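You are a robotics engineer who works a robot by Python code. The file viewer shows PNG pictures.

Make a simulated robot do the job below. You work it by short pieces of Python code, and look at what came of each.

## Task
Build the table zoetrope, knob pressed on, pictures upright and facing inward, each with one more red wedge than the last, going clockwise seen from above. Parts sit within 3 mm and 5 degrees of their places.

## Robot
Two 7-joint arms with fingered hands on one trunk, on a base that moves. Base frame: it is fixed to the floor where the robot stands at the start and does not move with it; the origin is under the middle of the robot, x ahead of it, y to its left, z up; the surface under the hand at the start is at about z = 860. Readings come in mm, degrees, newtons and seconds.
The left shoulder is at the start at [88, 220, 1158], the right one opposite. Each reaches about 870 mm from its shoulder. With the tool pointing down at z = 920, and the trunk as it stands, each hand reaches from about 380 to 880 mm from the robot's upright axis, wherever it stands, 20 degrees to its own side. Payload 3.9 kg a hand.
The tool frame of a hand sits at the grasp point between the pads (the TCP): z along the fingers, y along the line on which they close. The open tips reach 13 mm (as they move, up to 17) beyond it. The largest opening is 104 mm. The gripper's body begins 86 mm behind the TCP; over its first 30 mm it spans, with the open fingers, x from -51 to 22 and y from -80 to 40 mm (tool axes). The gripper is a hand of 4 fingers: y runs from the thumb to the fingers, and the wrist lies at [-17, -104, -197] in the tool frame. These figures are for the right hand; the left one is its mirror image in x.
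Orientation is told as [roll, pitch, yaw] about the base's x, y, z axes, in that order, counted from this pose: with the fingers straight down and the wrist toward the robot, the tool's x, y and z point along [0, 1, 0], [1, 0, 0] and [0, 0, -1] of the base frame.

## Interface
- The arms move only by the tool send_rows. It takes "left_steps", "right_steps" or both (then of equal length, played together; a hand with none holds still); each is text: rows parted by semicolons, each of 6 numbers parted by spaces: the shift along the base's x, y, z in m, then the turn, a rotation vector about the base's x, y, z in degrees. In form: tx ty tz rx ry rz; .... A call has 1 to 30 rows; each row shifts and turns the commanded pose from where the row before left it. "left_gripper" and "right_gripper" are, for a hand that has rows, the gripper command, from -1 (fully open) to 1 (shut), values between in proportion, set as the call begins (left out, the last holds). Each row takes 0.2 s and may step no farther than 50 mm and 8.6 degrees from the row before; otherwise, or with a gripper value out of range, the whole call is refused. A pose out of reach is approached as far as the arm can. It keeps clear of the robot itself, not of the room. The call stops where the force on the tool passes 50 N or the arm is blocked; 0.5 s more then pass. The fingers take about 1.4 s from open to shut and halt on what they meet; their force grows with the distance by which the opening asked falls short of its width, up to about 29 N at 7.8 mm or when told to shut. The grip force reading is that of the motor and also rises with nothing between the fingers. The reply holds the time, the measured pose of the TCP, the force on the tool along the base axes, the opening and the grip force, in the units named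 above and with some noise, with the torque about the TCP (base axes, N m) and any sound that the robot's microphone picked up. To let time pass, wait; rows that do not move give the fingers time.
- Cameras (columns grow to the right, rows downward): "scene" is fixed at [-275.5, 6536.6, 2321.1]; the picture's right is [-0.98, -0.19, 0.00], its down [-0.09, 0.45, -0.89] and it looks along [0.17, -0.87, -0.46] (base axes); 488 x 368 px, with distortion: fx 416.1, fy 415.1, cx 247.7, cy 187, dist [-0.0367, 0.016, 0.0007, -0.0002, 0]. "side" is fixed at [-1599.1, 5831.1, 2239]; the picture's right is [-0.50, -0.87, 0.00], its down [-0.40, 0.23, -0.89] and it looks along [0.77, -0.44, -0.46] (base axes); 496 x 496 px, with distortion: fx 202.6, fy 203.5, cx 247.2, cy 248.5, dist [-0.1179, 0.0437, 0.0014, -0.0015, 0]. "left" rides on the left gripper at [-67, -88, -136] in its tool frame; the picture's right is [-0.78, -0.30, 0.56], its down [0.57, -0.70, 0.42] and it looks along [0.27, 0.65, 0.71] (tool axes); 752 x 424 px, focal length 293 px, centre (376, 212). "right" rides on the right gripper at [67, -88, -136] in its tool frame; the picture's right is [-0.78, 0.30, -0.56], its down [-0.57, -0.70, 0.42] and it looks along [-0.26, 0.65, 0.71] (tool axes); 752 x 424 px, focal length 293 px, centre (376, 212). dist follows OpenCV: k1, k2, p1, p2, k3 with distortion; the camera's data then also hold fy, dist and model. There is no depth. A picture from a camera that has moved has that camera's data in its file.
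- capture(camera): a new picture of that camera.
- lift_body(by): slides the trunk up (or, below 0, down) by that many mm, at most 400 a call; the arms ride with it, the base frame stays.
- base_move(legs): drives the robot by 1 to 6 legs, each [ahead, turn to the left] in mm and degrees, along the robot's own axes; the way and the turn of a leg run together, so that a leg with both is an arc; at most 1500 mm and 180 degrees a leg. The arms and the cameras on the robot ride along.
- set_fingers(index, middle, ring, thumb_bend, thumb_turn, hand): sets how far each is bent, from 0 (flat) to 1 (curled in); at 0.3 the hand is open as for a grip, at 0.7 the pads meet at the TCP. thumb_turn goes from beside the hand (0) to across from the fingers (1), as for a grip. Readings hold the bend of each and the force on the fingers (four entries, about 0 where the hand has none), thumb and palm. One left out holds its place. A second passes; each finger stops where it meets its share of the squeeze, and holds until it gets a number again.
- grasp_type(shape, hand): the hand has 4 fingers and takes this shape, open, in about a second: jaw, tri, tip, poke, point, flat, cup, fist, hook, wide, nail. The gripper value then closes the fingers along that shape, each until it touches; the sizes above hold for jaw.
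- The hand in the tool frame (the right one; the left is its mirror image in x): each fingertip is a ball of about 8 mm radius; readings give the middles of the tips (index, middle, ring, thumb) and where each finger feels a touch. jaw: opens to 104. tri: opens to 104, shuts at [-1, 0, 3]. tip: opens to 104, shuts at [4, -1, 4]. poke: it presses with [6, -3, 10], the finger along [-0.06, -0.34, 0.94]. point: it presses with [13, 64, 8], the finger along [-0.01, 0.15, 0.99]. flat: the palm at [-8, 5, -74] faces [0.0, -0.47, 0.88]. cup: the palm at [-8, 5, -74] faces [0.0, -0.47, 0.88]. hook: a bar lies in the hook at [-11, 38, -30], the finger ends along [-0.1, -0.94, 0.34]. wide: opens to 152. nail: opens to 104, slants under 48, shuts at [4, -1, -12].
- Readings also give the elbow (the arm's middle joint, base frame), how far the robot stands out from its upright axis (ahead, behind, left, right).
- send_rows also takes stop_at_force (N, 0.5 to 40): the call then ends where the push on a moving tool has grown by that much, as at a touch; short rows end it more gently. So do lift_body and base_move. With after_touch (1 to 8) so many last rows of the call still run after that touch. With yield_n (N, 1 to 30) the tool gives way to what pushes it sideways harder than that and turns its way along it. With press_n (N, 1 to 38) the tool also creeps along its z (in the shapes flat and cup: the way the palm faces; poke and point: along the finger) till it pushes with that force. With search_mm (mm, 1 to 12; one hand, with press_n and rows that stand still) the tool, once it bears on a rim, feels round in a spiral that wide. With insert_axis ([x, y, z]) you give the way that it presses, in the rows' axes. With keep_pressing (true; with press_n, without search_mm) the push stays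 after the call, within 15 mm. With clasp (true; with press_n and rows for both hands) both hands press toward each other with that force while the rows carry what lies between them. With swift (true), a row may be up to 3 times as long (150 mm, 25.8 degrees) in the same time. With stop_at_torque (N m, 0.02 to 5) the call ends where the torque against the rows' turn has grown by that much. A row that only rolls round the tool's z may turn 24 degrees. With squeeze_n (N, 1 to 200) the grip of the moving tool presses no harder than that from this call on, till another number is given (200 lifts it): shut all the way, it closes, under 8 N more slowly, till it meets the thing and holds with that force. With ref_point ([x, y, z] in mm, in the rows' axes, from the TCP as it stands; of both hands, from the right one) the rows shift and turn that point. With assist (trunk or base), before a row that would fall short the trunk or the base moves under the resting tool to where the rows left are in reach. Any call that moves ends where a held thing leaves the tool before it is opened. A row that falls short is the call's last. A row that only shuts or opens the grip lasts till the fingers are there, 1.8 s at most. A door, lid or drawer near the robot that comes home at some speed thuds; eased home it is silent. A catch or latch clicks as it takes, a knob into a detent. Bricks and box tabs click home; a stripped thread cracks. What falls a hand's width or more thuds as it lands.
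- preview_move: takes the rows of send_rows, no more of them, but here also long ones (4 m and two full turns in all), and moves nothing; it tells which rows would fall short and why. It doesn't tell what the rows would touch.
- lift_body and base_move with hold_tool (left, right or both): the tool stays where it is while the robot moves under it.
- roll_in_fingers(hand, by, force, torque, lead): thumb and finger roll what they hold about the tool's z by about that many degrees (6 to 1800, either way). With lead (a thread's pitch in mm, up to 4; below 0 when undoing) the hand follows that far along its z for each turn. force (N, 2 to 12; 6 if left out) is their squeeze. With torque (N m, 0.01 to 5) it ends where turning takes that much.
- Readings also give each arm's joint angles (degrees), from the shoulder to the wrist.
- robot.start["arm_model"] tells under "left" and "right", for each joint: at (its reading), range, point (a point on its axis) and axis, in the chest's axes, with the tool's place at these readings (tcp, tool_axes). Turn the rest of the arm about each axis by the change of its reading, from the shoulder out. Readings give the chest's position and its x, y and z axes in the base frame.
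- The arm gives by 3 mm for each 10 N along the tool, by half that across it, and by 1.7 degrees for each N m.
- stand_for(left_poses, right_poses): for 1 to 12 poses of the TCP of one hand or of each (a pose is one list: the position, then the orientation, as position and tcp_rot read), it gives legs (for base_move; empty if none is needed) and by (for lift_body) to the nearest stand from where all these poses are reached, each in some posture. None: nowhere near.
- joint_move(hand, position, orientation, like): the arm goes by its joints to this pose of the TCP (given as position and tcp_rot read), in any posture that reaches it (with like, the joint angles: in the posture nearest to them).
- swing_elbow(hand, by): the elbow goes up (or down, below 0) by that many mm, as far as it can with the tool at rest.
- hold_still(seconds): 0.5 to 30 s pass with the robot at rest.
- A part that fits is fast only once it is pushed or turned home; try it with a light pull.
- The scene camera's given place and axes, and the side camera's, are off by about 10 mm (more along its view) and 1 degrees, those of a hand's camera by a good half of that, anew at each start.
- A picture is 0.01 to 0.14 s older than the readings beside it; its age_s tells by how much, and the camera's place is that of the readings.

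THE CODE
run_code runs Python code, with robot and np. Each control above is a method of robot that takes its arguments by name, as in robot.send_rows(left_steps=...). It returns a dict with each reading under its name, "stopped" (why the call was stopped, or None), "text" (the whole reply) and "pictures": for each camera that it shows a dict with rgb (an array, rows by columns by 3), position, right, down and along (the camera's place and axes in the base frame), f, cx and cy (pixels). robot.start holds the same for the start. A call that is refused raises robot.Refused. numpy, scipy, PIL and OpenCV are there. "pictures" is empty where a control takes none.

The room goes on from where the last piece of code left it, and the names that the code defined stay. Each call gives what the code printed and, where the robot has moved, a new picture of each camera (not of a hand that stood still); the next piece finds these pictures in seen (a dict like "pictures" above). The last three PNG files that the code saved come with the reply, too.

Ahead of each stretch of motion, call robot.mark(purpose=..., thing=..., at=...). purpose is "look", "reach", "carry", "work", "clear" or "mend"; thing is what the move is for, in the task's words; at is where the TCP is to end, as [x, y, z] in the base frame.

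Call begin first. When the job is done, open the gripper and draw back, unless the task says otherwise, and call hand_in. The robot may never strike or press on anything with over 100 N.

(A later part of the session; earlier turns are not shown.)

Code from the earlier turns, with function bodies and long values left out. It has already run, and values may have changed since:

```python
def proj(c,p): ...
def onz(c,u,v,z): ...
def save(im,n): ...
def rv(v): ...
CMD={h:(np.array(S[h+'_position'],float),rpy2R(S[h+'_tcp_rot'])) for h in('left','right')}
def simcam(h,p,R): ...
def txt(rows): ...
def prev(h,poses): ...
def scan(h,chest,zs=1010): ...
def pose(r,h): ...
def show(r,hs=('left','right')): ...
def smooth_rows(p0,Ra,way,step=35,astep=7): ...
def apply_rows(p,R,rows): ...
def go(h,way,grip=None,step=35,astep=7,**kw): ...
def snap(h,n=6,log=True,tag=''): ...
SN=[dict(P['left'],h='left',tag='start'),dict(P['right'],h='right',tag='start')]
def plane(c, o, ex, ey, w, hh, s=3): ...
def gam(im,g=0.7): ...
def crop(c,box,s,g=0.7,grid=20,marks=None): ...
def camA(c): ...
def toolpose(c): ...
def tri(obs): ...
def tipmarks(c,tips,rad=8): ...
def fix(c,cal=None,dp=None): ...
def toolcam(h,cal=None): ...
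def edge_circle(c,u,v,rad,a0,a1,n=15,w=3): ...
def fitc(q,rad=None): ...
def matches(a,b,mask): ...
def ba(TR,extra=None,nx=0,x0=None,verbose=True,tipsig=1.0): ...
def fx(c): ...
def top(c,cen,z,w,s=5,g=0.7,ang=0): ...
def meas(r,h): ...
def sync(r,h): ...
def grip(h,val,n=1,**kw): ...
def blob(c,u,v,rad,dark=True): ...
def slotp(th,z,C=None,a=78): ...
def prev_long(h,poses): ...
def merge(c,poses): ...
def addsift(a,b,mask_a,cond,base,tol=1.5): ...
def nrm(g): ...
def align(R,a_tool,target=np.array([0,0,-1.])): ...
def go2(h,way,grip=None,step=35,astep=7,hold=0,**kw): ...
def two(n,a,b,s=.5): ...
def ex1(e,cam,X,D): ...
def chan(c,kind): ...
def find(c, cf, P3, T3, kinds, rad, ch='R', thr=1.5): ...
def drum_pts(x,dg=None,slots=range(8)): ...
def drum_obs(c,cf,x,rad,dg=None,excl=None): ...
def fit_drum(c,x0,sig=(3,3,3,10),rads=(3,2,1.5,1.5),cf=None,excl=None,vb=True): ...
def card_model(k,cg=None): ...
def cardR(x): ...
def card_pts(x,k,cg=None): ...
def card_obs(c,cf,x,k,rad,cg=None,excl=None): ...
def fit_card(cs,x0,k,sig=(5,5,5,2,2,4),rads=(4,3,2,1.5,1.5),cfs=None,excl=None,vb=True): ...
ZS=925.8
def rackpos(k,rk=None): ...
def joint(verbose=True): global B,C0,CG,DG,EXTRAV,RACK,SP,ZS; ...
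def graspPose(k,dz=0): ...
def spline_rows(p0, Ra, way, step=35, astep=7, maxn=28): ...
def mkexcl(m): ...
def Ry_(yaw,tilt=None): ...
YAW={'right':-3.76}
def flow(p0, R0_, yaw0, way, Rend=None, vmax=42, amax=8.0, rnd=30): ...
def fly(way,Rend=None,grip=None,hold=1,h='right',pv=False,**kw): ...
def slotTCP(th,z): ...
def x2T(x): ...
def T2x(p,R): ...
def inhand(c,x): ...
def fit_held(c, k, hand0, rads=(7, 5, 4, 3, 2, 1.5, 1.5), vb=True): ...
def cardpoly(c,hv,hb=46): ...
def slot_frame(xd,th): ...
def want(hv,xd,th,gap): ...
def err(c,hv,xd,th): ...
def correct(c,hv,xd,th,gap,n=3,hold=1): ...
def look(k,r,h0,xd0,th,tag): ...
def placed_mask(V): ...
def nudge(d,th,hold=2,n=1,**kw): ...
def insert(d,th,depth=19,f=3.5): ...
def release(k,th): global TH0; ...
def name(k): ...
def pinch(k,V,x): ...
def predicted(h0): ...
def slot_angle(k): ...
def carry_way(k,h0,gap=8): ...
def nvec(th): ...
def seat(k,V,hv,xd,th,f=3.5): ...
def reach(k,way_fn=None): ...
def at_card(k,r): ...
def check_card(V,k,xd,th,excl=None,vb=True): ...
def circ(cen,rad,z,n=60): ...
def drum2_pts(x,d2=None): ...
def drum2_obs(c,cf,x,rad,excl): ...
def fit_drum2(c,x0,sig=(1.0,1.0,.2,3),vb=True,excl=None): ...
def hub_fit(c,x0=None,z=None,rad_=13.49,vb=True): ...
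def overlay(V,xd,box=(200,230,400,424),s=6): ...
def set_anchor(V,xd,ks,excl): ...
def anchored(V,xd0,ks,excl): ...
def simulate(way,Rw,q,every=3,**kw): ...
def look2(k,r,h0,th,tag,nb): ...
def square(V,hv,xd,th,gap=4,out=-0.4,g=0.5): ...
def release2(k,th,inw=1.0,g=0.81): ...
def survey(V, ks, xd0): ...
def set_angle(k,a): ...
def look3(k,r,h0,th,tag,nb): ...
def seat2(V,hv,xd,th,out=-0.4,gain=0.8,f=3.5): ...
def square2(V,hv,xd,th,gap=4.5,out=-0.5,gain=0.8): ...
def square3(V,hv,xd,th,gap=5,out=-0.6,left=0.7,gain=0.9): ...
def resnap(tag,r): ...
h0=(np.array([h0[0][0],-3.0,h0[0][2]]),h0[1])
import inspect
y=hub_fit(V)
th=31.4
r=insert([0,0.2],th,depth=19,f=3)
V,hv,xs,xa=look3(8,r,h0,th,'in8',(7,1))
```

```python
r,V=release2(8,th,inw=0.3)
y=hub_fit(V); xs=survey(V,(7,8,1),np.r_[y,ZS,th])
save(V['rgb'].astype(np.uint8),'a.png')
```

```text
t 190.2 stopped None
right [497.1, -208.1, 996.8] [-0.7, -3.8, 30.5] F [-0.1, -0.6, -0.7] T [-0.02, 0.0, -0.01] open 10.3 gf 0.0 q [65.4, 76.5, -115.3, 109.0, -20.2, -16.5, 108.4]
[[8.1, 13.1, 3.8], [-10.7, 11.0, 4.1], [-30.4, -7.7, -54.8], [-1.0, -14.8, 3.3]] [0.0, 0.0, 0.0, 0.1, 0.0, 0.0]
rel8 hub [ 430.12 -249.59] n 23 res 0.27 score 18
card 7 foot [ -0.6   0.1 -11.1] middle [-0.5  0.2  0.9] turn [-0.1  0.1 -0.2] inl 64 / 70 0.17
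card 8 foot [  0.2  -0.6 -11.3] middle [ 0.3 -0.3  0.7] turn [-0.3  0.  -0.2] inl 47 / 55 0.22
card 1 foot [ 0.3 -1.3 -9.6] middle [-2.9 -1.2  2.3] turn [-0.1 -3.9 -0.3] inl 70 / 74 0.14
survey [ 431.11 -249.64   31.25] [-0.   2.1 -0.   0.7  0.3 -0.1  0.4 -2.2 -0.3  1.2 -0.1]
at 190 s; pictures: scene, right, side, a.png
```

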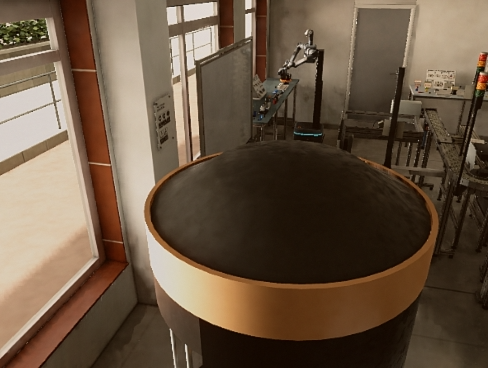

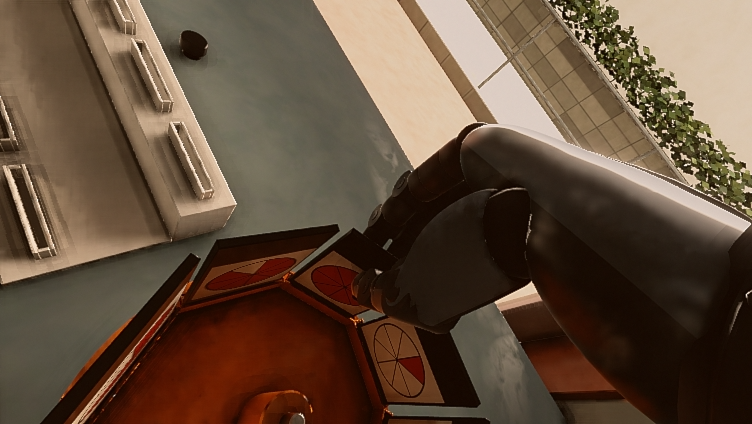

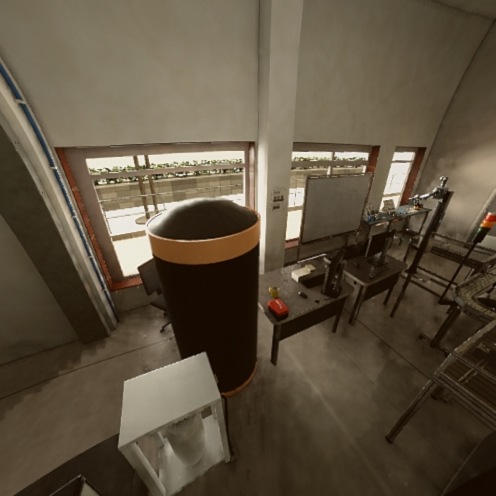

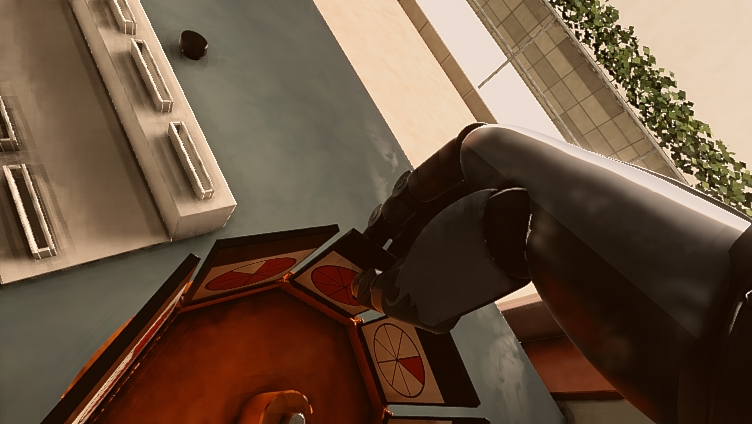

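```python
from PIL import Image, ImageDraw
K0=np.array([545,93,870.])
cands=[]
for i,c in enumerate(SN):
    try:
        cc=fx(c); uv=np.array(proj(cc,K0)).ravel(); d=np.linalg.norm(np.array(cc['position'])-K0)
        ok=(np.array(cc['along'])@(K0-np.array(cc['position'])))>0 and 15<uv[0]<737 and 15<uv[1]<409
        if ok:
            u,v=int(uv[0]),int(uv[1]); cands.append((i,c.get('tag'),uv.round(),round(d),np.array(cc['position']).round()))
    except Exception as e: print(i,e)
for x in cands: print(x)
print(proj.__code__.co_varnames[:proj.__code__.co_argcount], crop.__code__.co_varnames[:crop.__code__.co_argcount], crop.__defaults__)
```

```text
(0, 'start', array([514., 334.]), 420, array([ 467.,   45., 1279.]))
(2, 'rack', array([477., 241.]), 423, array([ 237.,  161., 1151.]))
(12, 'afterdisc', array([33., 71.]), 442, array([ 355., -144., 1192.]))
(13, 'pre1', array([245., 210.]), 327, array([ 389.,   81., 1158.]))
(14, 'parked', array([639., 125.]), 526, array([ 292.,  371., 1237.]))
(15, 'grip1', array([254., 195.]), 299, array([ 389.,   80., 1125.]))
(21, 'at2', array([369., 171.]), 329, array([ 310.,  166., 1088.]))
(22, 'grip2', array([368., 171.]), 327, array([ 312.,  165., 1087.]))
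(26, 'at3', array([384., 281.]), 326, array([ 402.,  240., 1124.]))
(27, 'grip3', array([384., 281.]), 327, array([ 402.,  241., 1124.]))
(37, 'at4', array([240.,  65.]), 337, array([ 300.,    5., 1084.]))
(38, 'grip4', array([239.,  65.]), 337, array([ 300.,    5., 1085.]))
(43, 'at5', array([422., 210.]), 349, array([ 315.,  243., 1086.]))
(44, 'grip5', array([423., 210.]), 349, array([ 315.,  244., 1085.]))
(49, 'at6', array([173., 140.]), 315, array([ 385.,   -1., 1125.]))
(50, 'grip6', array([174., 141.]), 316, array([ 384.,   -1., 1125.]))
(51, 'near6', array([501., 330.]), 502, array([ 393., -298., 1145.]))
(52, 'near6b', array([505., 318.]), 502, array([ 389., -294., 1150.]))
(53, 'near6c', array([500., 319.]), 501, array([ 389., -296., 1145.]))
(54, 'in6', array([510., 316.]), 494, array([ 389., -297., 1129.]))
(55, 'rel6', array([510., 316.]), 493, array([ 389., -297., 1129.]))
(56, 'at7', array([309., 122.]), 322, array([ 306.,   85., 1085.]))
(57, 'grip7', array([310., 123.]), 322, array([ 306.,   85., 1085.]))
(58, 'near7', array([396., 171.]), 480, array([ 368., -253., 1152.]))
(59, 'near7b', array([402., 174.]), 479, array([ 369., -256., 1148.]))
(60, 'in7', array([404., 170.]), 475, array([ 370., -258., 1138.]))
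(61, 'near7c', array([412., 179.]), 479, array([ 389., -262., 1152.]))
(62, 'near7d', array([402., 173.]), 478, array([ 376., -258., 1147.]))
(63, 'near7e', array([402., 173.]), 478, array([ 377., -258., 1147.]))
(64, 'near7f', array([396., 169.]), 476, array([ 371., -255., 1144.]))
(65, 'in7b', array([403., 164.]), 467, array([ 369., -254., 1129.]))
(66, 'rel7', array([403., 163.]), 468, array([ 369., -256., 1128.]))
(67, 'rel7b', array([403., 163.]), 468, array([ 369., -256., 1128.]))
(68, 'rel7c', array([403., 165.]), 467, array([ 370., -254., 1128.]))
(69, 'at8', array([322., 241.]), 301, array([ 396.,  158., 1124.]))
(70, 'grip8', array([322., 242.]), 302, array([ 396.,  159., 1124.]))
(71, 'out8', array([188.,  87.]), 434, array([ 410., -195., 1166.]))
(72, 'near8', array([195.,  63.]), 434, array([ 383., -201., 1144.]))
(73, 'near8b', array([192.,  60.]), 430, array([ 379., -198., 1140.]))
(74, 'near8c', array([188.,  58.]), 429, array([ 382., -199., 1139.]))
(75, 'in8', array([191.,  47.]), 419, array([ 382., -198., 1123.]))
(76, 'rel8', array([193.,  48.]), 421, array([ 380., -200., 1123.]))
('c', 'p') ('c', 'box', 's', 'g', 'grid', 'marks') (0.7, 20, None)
at 190 s; pictures: none, as the robot has not moved
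```

```python
idx=[0,2,13,15,22,27,38,44,50,57,70,76]
tiles=[]
for i in idx:
    c=SN[i]; uv=np.array(proj(fx(c),K0)).ravel(); u,v=int(round(uv[0])),int(round(uv[1]))
    im=np.asarray(c['rgb']).astype(float)[v-24:v+24,u-24:u+24]
    im=(np.clip(im/255,0,1)**0.45*255).astype(np.uint8)
    t=Image.fromarray(im).resize((384,384),Image.BICUBIC); d=ImageDraw.Draw(t); d.text((4,4),'%d %s %d,%d'%(i,c['tag'],u-24,v-24),fill=(0,255,255)); tiles.append(np.array(t))
M=np.vstack([np.hstack(tiles[j:j+4]) for j in range(0,12,4)])
save(M,'a.png')
```

```text
at 190 s; pictures: a.png
```

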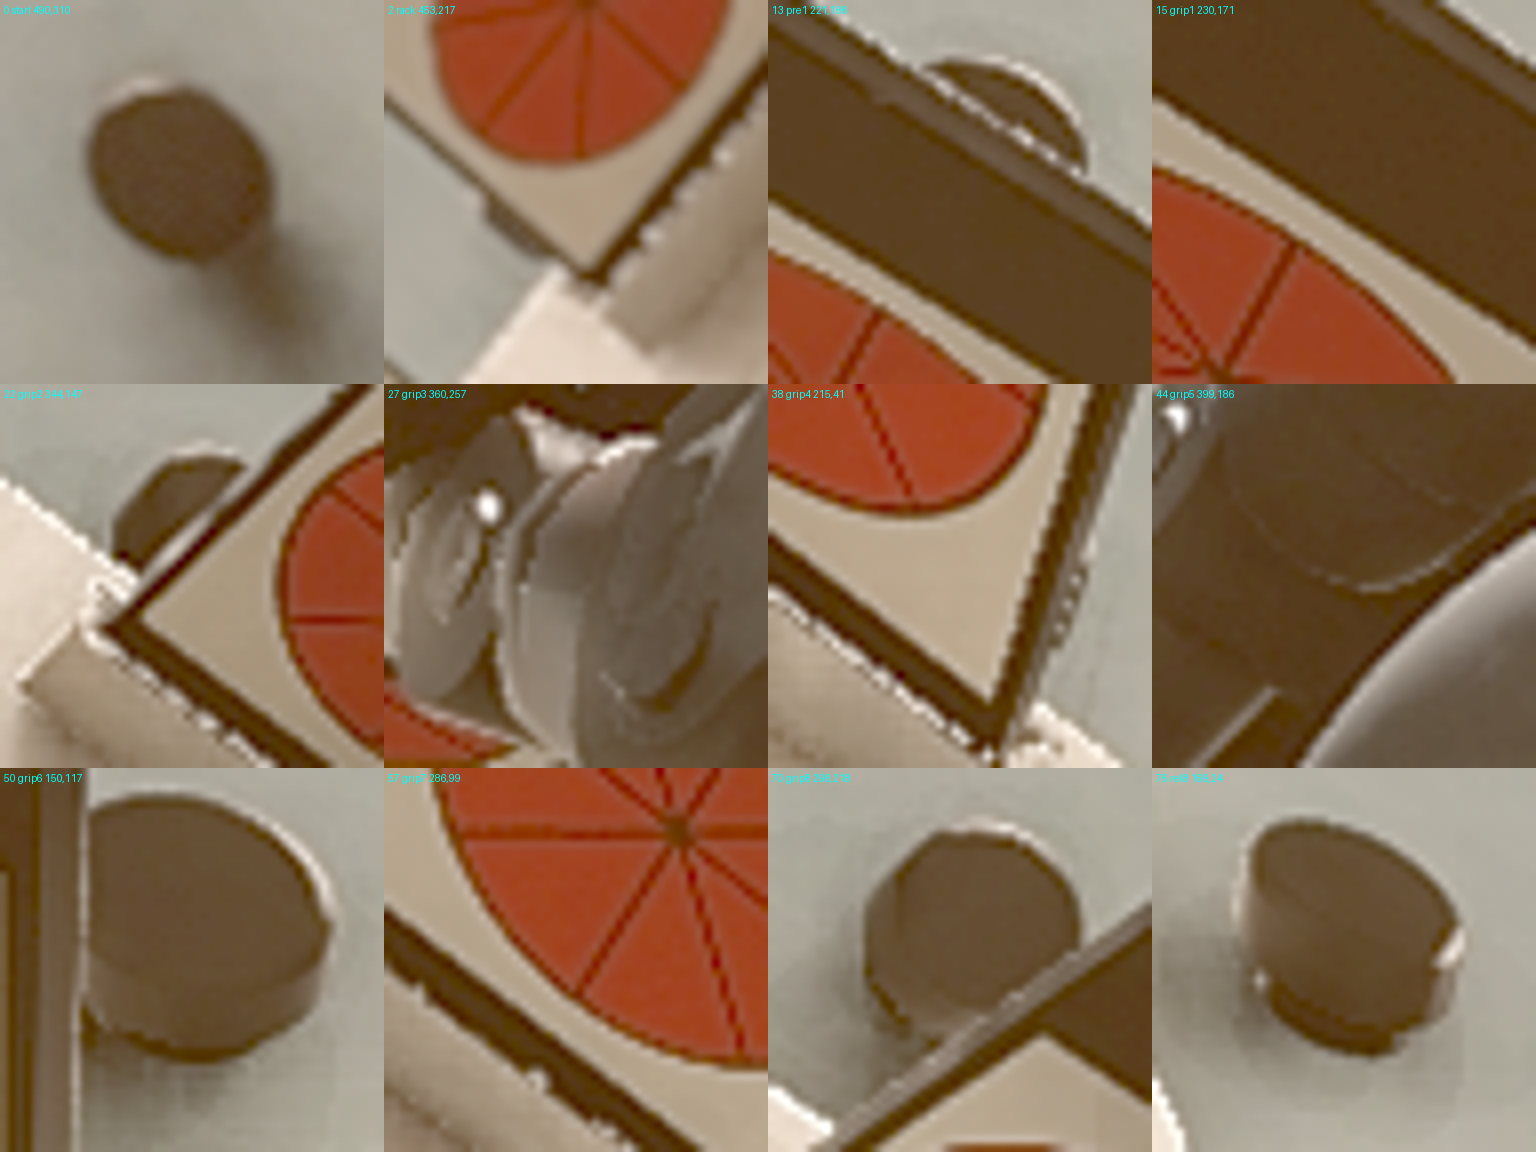

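```python
from scipy.optimize import least_squares
from scipy.spatial import ConvexHull
import cv2
def P(c,X): 
    return np.array([np.array(proj(c,x)).ravel() for x in X])
def ring(cx,cy,z,r,n=48):
    a=np.linspace(0,2*np.pi,n,endpoint=False); return np.c_[cx+r*np.cos(a),cy+r*np.sin(a),np.full(n,z)]
def pj(c,X):
    d=X-np.array(c['position']); z=d@np.array(c['along']); return np.c_[c['cx']+c['f']*(d@np.array(c['right']))/z, c['cy']+c['f']*(d@np.array(c['down']))/z]
print(pj(fx(SN[76]),K0[None]),proj(fx(SN[76]),K0))
def knob_overlay(i,x,s=10,w=24):
    c=SN[i] if isinstance(i,int) else i; cc=fx(c); cx,cy,R1,z1,z2,R2,z0=x
    uv=pj(cc,np.array([[cx,cy,(z0+z2)/2]]))[0]; u,v=int(round(uv[0])),int(round(uv[1]))
    im=np.pad(np.asarray(c['rgb']).astype(float),((w,w),(w,w),(0,0)))[v:v+2*w,u:u+2*w]
    im=(np.clip(im/255,0,1)**0.45*255).astype(np.uint8)
    t=Image.fromarray(im).resize((2*w*s,2*w*s),Image.BICUBIC); d=ImageDraw.Draw(t); d.text((4,4),'%s %d,%d'%(c['tag'],u-w,v-w),fill=(0,255,255))
    for (z,r_,col) in [(z2,R1,(0,255,0)),(z1,R1,(255,255,0)),(z0,R2,(0,160,255))]:
        for q in pj(cc,ring(cx,cy,z,r_,36)):
            X,Y=(q[0]-(u-w)+.5)*s,(q[1]-(v-w)+.5)*s; d.ellipse([X-1,Y-1,X+1,Y+1],fill=col)
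    return np.array(t)
xk=np.array([545,93,14,867,881,9,860.])
M=np.vstack([np.hstack([knob_overlay(i,xk,8) for i in row]) for row in [(0,50,70,76),(71,55,66,13)]]); save(M,'a.png')
```

```text
[[192.6144203   47.66397165]] [192.6144203   47.66397165]
at 190 s; pictures: a.png
```

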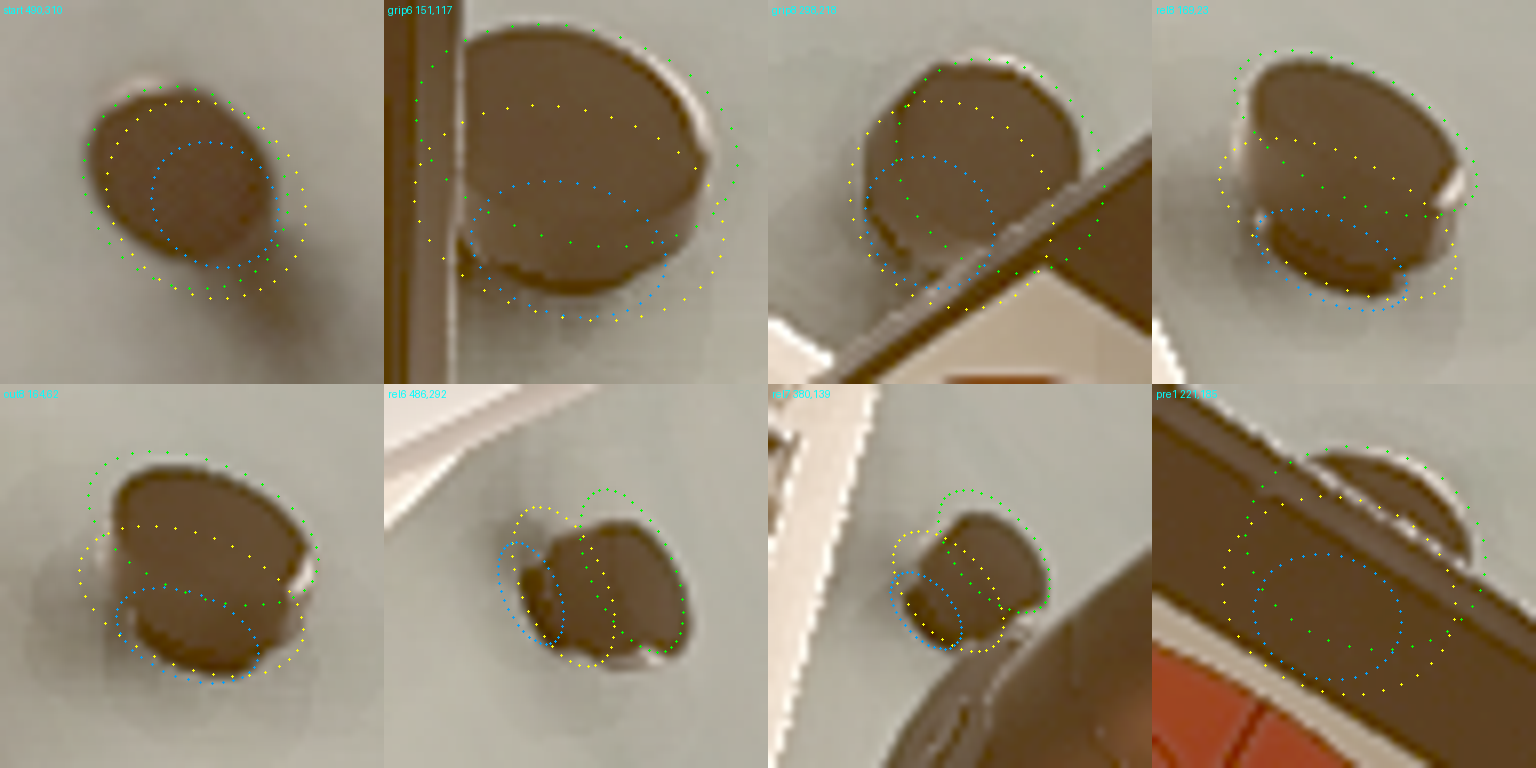

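```python
xk=np.array([545.5,93,12,869,881.5,8,860.])
M=np.vstack([np.hstack([knob_overlay(i,xk,8) for i in row]) for row in [(0,50,70,76),(71,55,66,13)]]); save(M,'a.png')
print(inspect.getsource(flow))
V=SN[76]; save(top(fx(V),(500,20),860,300,3),'b.png')
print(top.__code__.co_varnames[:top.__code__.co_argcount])
```

```text
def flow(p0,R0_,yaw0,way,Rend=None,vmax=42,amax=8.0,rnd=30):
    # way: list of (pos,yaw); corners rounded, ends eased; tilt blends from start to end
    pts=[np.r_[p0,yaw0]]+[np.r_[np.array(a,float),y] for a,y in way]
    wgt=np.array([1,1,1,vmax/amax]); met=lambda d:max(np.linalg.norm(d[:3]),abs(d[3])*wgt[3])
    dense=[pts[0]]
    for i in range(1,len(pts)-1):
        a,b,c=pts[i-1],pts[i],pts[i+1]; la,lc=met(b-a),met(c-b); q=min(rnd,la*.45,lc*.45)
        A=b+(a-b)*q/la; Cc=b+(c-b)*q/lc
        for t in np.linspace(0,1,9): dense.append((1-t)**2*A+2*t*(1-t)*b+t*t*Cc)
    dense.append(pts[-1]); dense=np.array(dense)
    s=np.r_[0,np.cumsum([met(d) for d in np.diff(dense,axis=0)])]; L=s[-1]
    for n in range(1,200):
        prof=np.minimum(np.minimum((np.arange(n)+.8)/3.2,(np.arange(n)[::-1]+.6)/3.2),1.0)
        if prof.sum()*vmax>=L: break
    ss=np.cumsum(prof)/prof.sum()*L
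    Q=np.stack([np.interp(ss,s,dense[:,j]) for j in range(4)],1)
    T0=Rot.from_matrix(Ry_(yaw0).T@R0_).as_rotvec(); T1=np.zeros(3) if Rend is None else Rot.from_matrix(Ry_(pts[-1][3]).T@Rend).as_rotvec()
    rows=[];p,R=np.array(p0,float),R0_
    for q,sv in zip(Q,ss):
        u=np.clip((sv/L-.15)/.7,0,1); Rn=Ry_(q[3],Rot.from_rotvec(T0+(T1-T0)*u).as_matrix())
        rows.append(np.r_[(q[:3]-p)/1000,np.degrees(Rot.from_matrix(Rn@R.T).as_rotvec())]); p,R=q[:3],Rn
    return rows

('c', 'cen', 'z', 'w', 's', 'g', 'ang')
at 190 s; pictures: a.png, b.png
```

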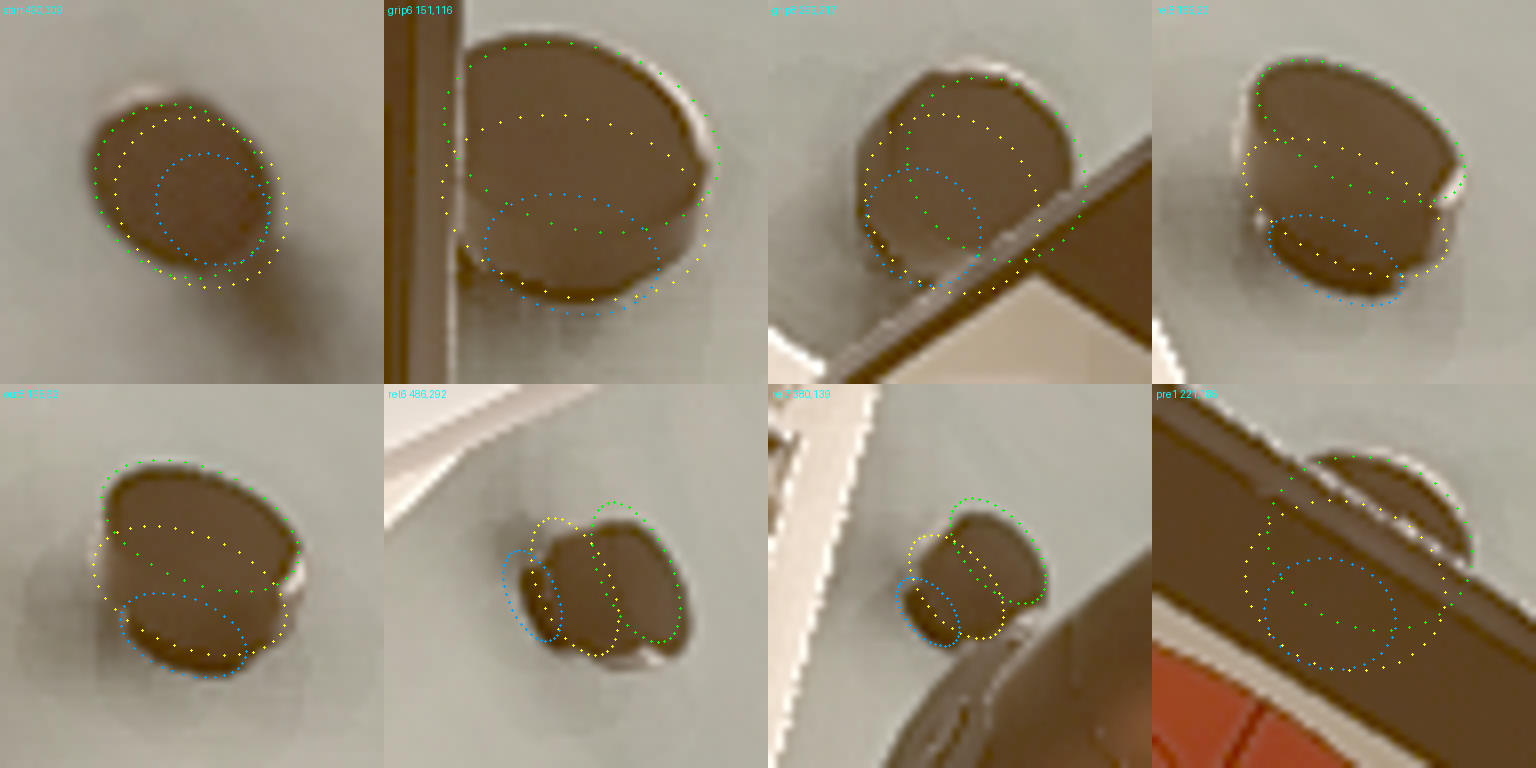

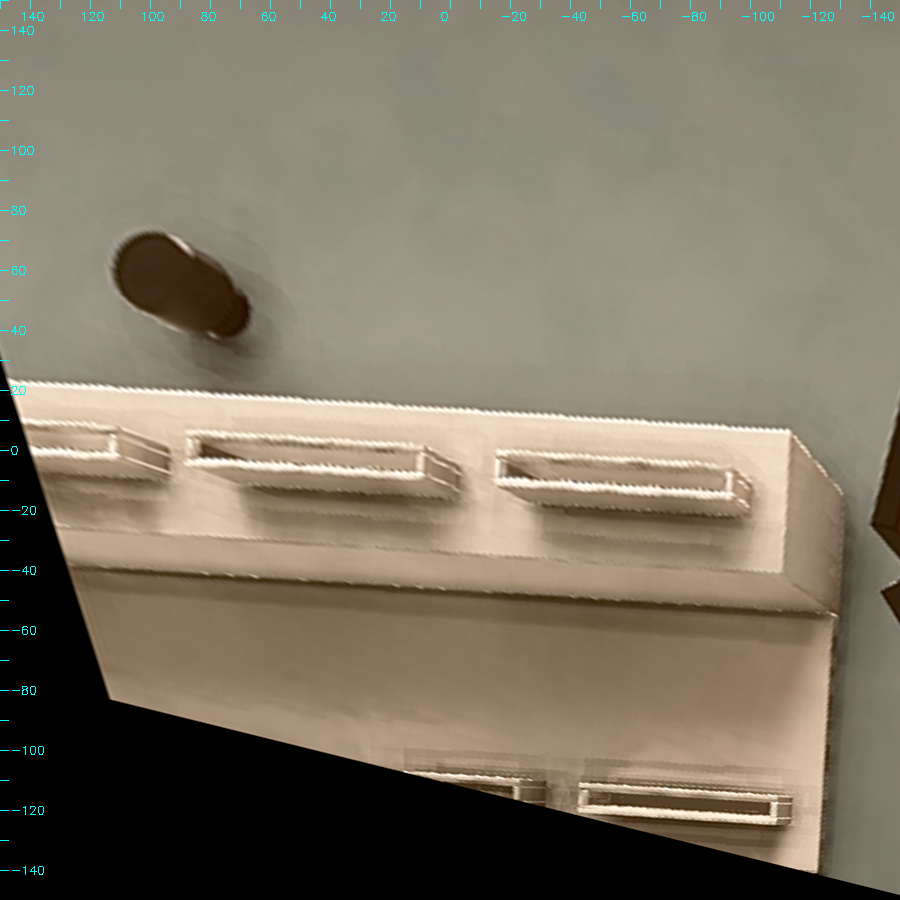

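```python
KN=np.array([545.5,93.0]); yk=42.
pk=np.r_[KN,0]+2.5*nvec(yk+90)-0.5*nvec(yk)
p0=CMD['right'][0]
way=[((p0[0],p0[1],1052),YAW['right']),((528,-70,1045),36),((pk[0],pk[1]+1,975),yk),((pk[0],pk[1]+1,922),yk)]
print(YAW['right'],pk)
fly(way,pv=True)
robot.mark(purpose='reach',thing='knob',at=[float(round(pk[0])),float(round(pk[1])),880.0])
r=fly(way,grip=0.12,hold=2)
V=snap('right',8,tag='overknob'); merge(V,[r['right_position']])
print(r['right_fingertips'])
save(knob_overlay(V,xk,12,36),'a.png')
```

```text
30.64515767822683 [543.45560107  94.52329676   0.        ]
14 rows: every row is in reach
t 193.3 stopped None
right [542.7, 92.2, 920.1] [0.0, -0.1, 42.0] F [-0.1, 0.6, -0.2] T [0.04, -0.02, 0.01] open 45.1 gf 0.0 q [75.7, 18.5, -122.9, 73.9, 14.3, -20.1, 101.3]
cmd [543.5  95.5 922. ] [ 0.  0. 42.] [0.1, 0.1, 0.0, 0.1, 0.1, 0.0]
[[9.4, 29.8, 3.6], [-11.1, 30.7, 3.2], [-30.4, -7.7, -54.8], [0.1, -31.8, 2.9]]
at 193 s; pictures: scene, right, side, a.png
```

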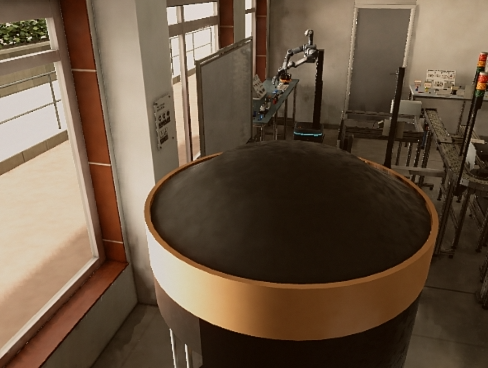

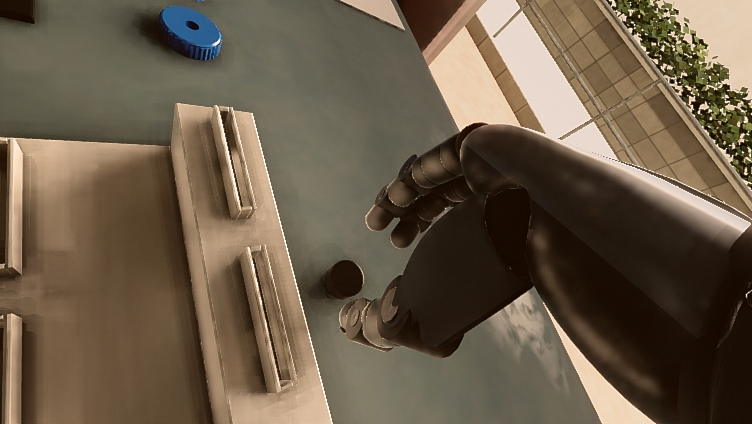

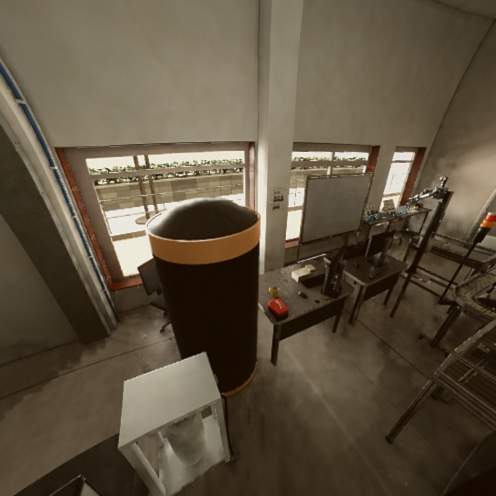

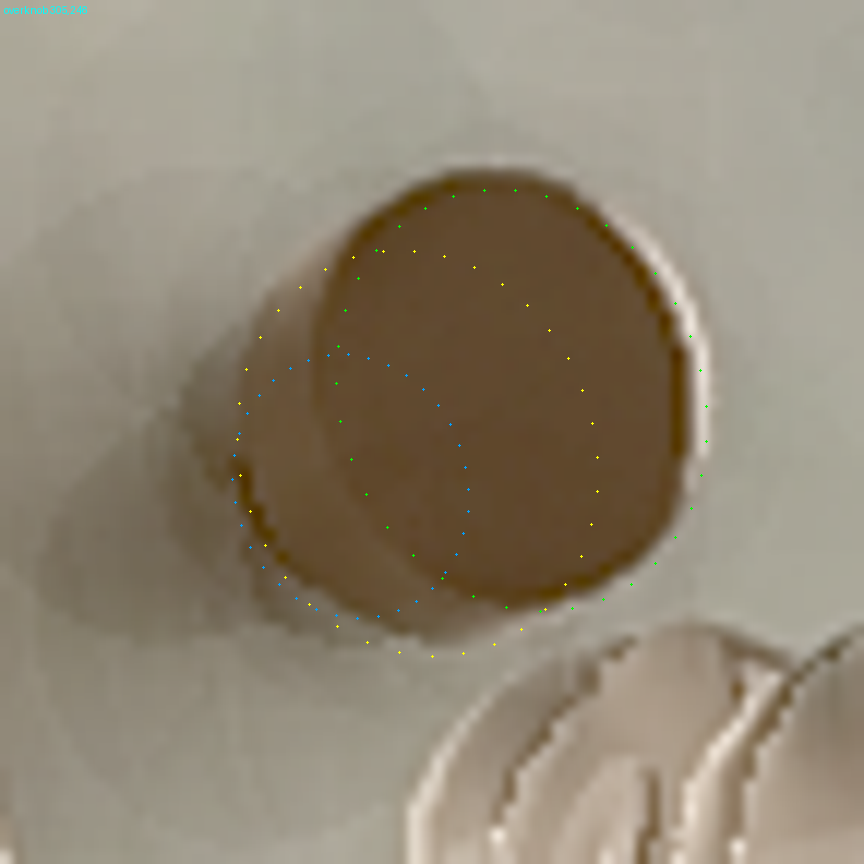

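```python
cc=fx(V)
# top face outline picked in the enlarged picture (12x, origin 305,243)
u0,v0=[int(round(t))-36 for t in pj(cc,np.array([[xk[0],xk[1],(xk[6]+xk[4])/2]]))[0]]
pts=np.array([(490,168),(420,185),(355,238),(318,310),(314,380),(340,470),(385,535),(450,585),(530,607),(600,592),(660,550),(700,460),(712,380),(695,300),(640,225),(570,180)])/12-.5+[u0,v0]
def circfit(cc,pts,z):
    X=np.array([onz(cc,u,v,z) for u,v in pts])[:,:2]
    s=least_squares(lambda x:np.linalg.norm(X-x[:2],axis=1)-x[2],np.r_[X.mean(0),10]); return s.x,np.std(s.fun)
for z in (881,882,883): print(z,circfit(cc,pts,z))
kx=circfit(cc,pts,882)[0]
pk=np.r_[kx[:2],879.5]+2.5*nvec(yk+90)-0.5*nvec(yk); p,R=toolpose(V); d=pk-p; print(pk,p,d)
tgt=CMD['right'][0]+d*[0.85,0.85,1]
r=fly([(tuple(np.r_[tgt[:2],905]),yk),(tuple(tgt),yk)],hold=2,vmax=22)
V=snap('right',8,tag='atknob'); merge(V,[r['right_position']]); print(toolpose(V)[0])
xk=np.array([kx[0],kx[1],kx[2],870,882,8,860.])
save(knob_overlay(V,xk,8,60),'a.png')
```

```text
881 (array([545.79675441,  94.02844428,  12.77873292]), np.float64(0.27234625251301076))
882 (array([545.14757819,  93.95390333,  12.70444745]), np.float64(0.270763046377418))
883 (array([544.49840198,  93.87936238,  12.63016199]), np.float64(0.2691798402418206))
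[543.10317927  95.47720009 879.5       ] [542.90433914  92.24085082 919.79558661] [  0.19884012   3.23634927 -40.29558661]
t 194.8 stopped None
right [542.8, 97.9, 879.0] [0.1, -0.1, 42.0] F [-0.6, 0.0, -0.3] T [0.0, 0.02, 0.03] open 45.1 gf 0.0 q [68.5, 13.6, -121.7, 63.5, 12.5, -17.6, 99.3]
cmd [543.6  98.3 881.7] [ 0.  0. 42.] [0.0, 0.1, 0.0, 0.0, 0.1, 0.1]
[542.38296256  97.23914232 879.64672813]
at 195 s; pictures: scene, right, side, a.png
```

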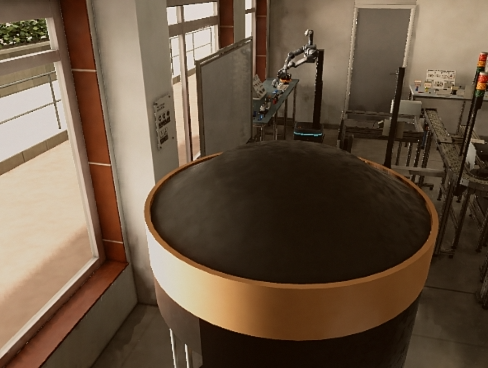

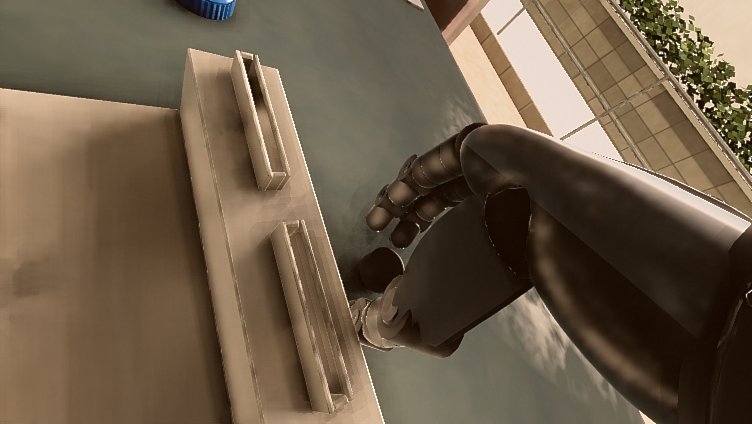

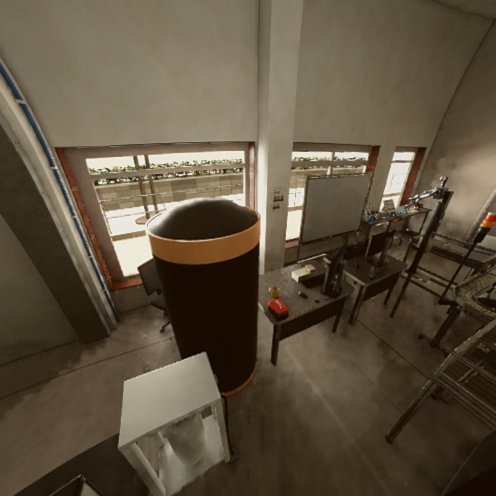

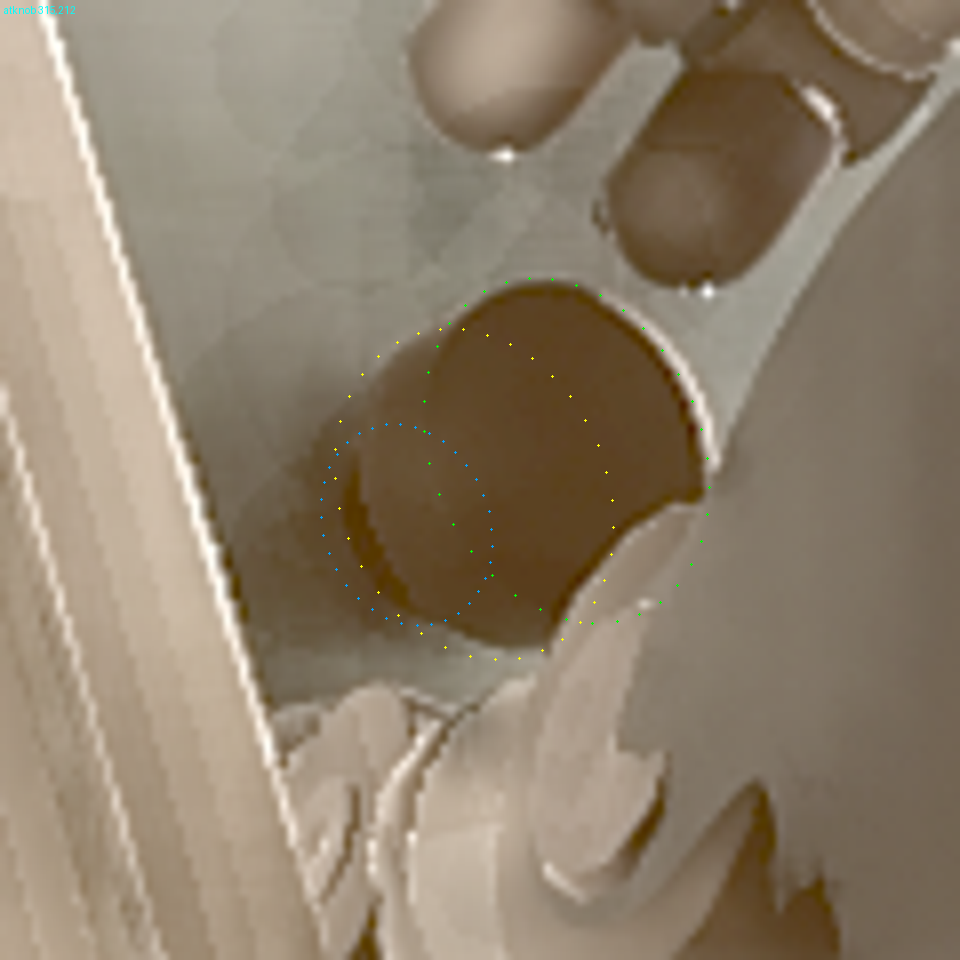

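```python
v=-1.5*nvec(yk+90)+np.array([0,0,0.3]); rows=[np.r_[v/1000,0,0,0]]+[np.zeros(6)]*6
r=robot.send_rows(right_steps=txt(rows),right_gripper=1,squeeze_n=200); CMD['right']=apply_rows(*CMD['right'],rows); show(r,('right',)); print(r['right_fingertips'],r['right_finger forces'])
V=snap('right',8,tag='gripknob'); merge(V,[r['right_position']]); print(toolpose(V)[0])
xk=np.array([kx[0],kx[1],12.5,872,882,8,861.5])
save(knob_overlay(V,xk,8,60),'a.png')
```

```text
t 196.7 stopped None
right [543.1, 96.6, 878.4] [0.1, -0.1, 42.0] F [-0.1, -0.1, -1.3] T [0.02, 0.01, 0.03] open 17.4 gf 13.5 q [68.5, 13.8, -121.6, 63.4, 12.5, -17.3, 99.2]
[[8.8, 12.9, 3.8], [-11.0, 16.1, 2.8], [-30.4, -7.7, -54.8], [0.2, -19.6, 2.8]] [2.0, 1.1, 0.0, 0.0, 3.1, 0.0]
[543.25753125  95.26816469 878.56256429]
at 197 s; pictures: scene, right, side, a.png
```

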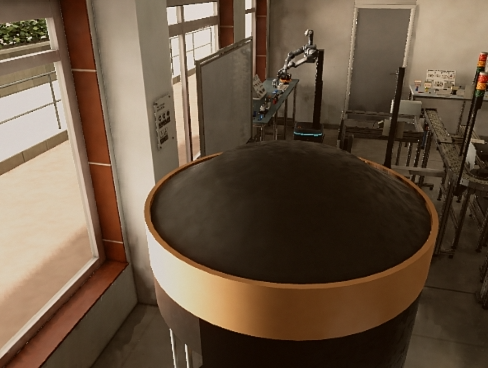

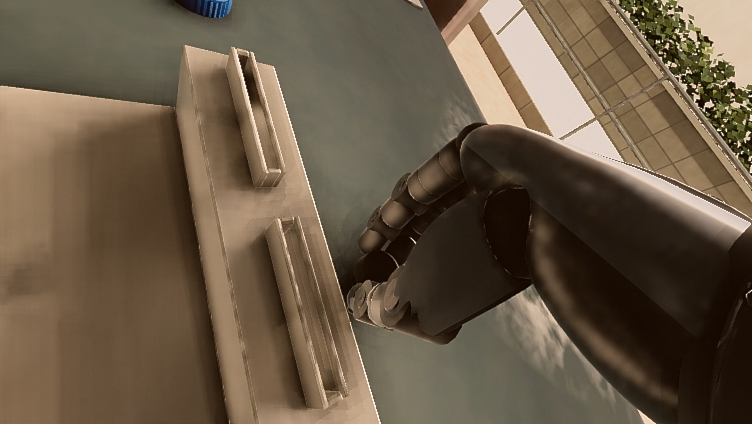

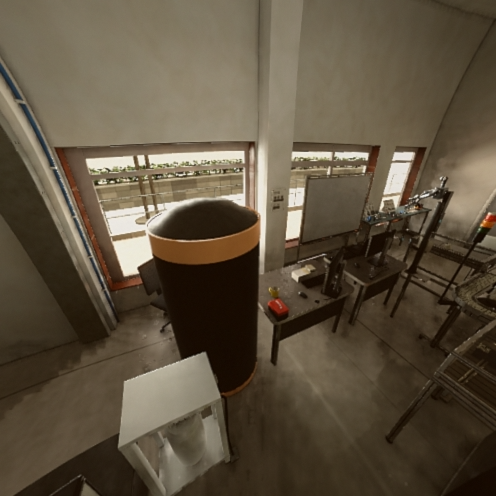

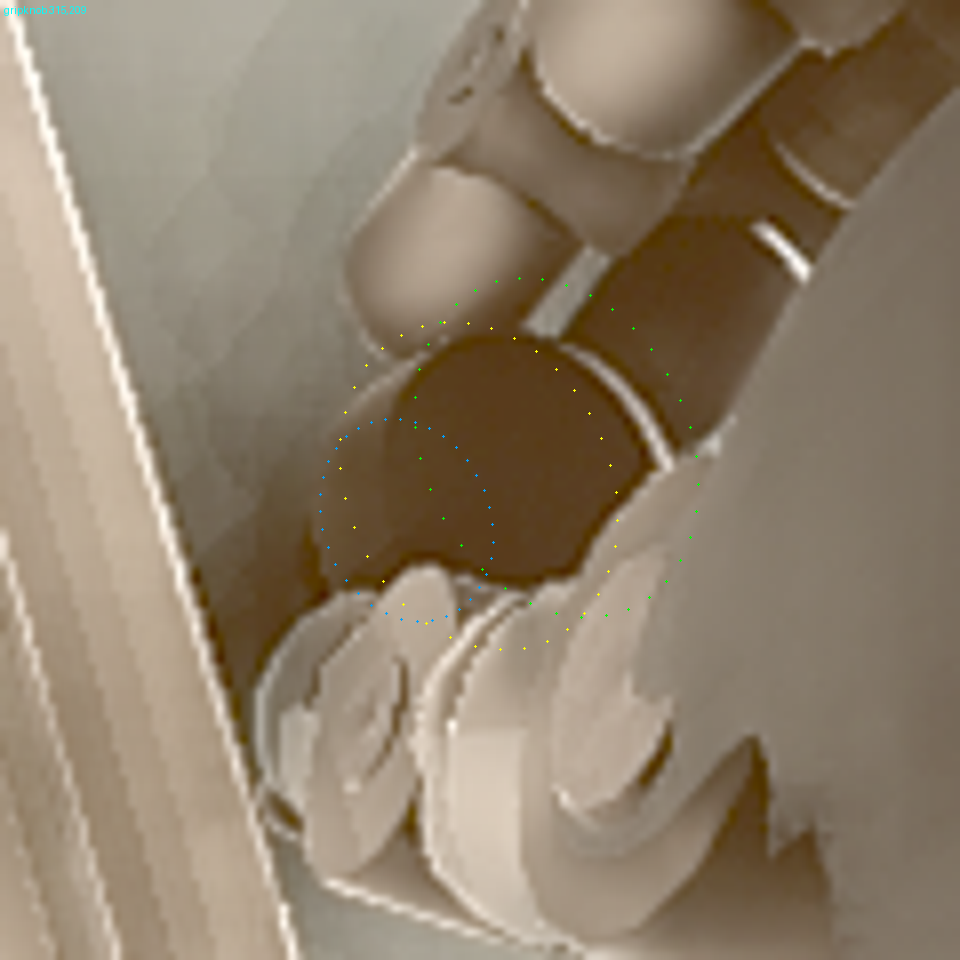

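```python
r=robot.hold_still(seconds=0.5); show(r,('right',)); print(r['right_fingertips'],r['right_finger forces'])
print(r['text'][:1500])
V=snap('right',8,tag='gripknob2'); merge(V,[r['right_position']]); print(toolpose(V)[0])
save(crop(V,(335,225,425,315),12,0.45,10),'a.png')
```

```text
t 197.2 stopped None
right [543.1, 96.4, 878.2] [0.1, -0.1, 42.0] F [0.6, -0.1, 0.2] T [0.02, -0.01, -0.03] open 17.4 gf 20.1 q [68.5, 13.8, -121.6, 63.4, 12.5, -17.3, 99.2]
[[8.2, 12.1, 3.7], [-11.0, 16.1, 2.8], [-30.6, -7.3, -58.5], [0.0, -18.1, 2.3]] [8.0, 9.3, 0.0, 0.0, 16.9, 0.0]
t: 197.2
left_position: [410.0, 419.1, 1119.3]
left_tcp_rot: [0.1, -10.2, -10.3]
left_force: [0.6, 0.4, 0.2]
left_mean force: [-0.08, -0.37, 0.08]
left_ft_torque: [-0.05, -0.03, 0.01]
left_opening: 103.8
left_grip_force: 0.1
left_shape: jaw
left_bend: [0.3, 0.3, 0.3, 0.3, 0.98]
left_finger forces: [0.1, 0.1, 0.1, 0.1, 0.0, 0.0]
left_fingertips: [[-12.0, 59.8, 2.7], [11.1, 60.4, 4.1], [34.5, 59.7, -0.3], [0.2, -59.5, 0.7]]
left_joint angles: [-64.8, 82.0, 25.2, 130.3, 38.2, -15.7, 38.3]
left_elbow: [-37.9, 494.8, 1447.4]
right_position: [543.1, 96.4, 878.2]
right_tcp_rot: [0.1, -0.1, 42.0]
right_force: [0.6, -0.1, 0.2]
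right_mean force: [-0.12, -0.07, 0.27]
right_ft_torque: [0.02, -0.01, -0.03]
right_opening: 17.4
right_grip_force: 20.1
right_shape: tri
right_bend: [0.67, 0.64, 0.99, 0.62, 1.0]
right_finger forces: [8.0, 9.3, 0.0, 0.0, 16.9, 0.0]
right_fingertips: [[8.2, 12.1, 3.7], [-11.0, 16.1, 2.8], [-30.6, -7.3, -58.5], [0.0, -18.1, 2.3]]
right_touch: [[5.2, 7.5, 4.2], [-10.0, 10.6, 4.2], -, [-2.1, -12.0, 3.0]]
right_joint angles: [68.5, 13.8, -121.6, 63.4, 12.5, -17.3, 99.2]
right_elbow: [351.2, -216.0, 1306.8]
trunk travel left (down, up): [-875.0, 65.0]
robot x, y, heading: [-0.2, 0.8, 0.2]
stands out: [601.0, 235.0, 563.0, 293.0]
chest position: [-0.4, 0.5, 1423.7]
chest axes: [[1.0, 0.0, -0.0001], [0.0, 1.0, -0.0002], [0.0001, 0.0002, 1.0]]
[543.31025161  95.04349823 878.36314144]
at 197 s; pictures: scene, side, a.png
```

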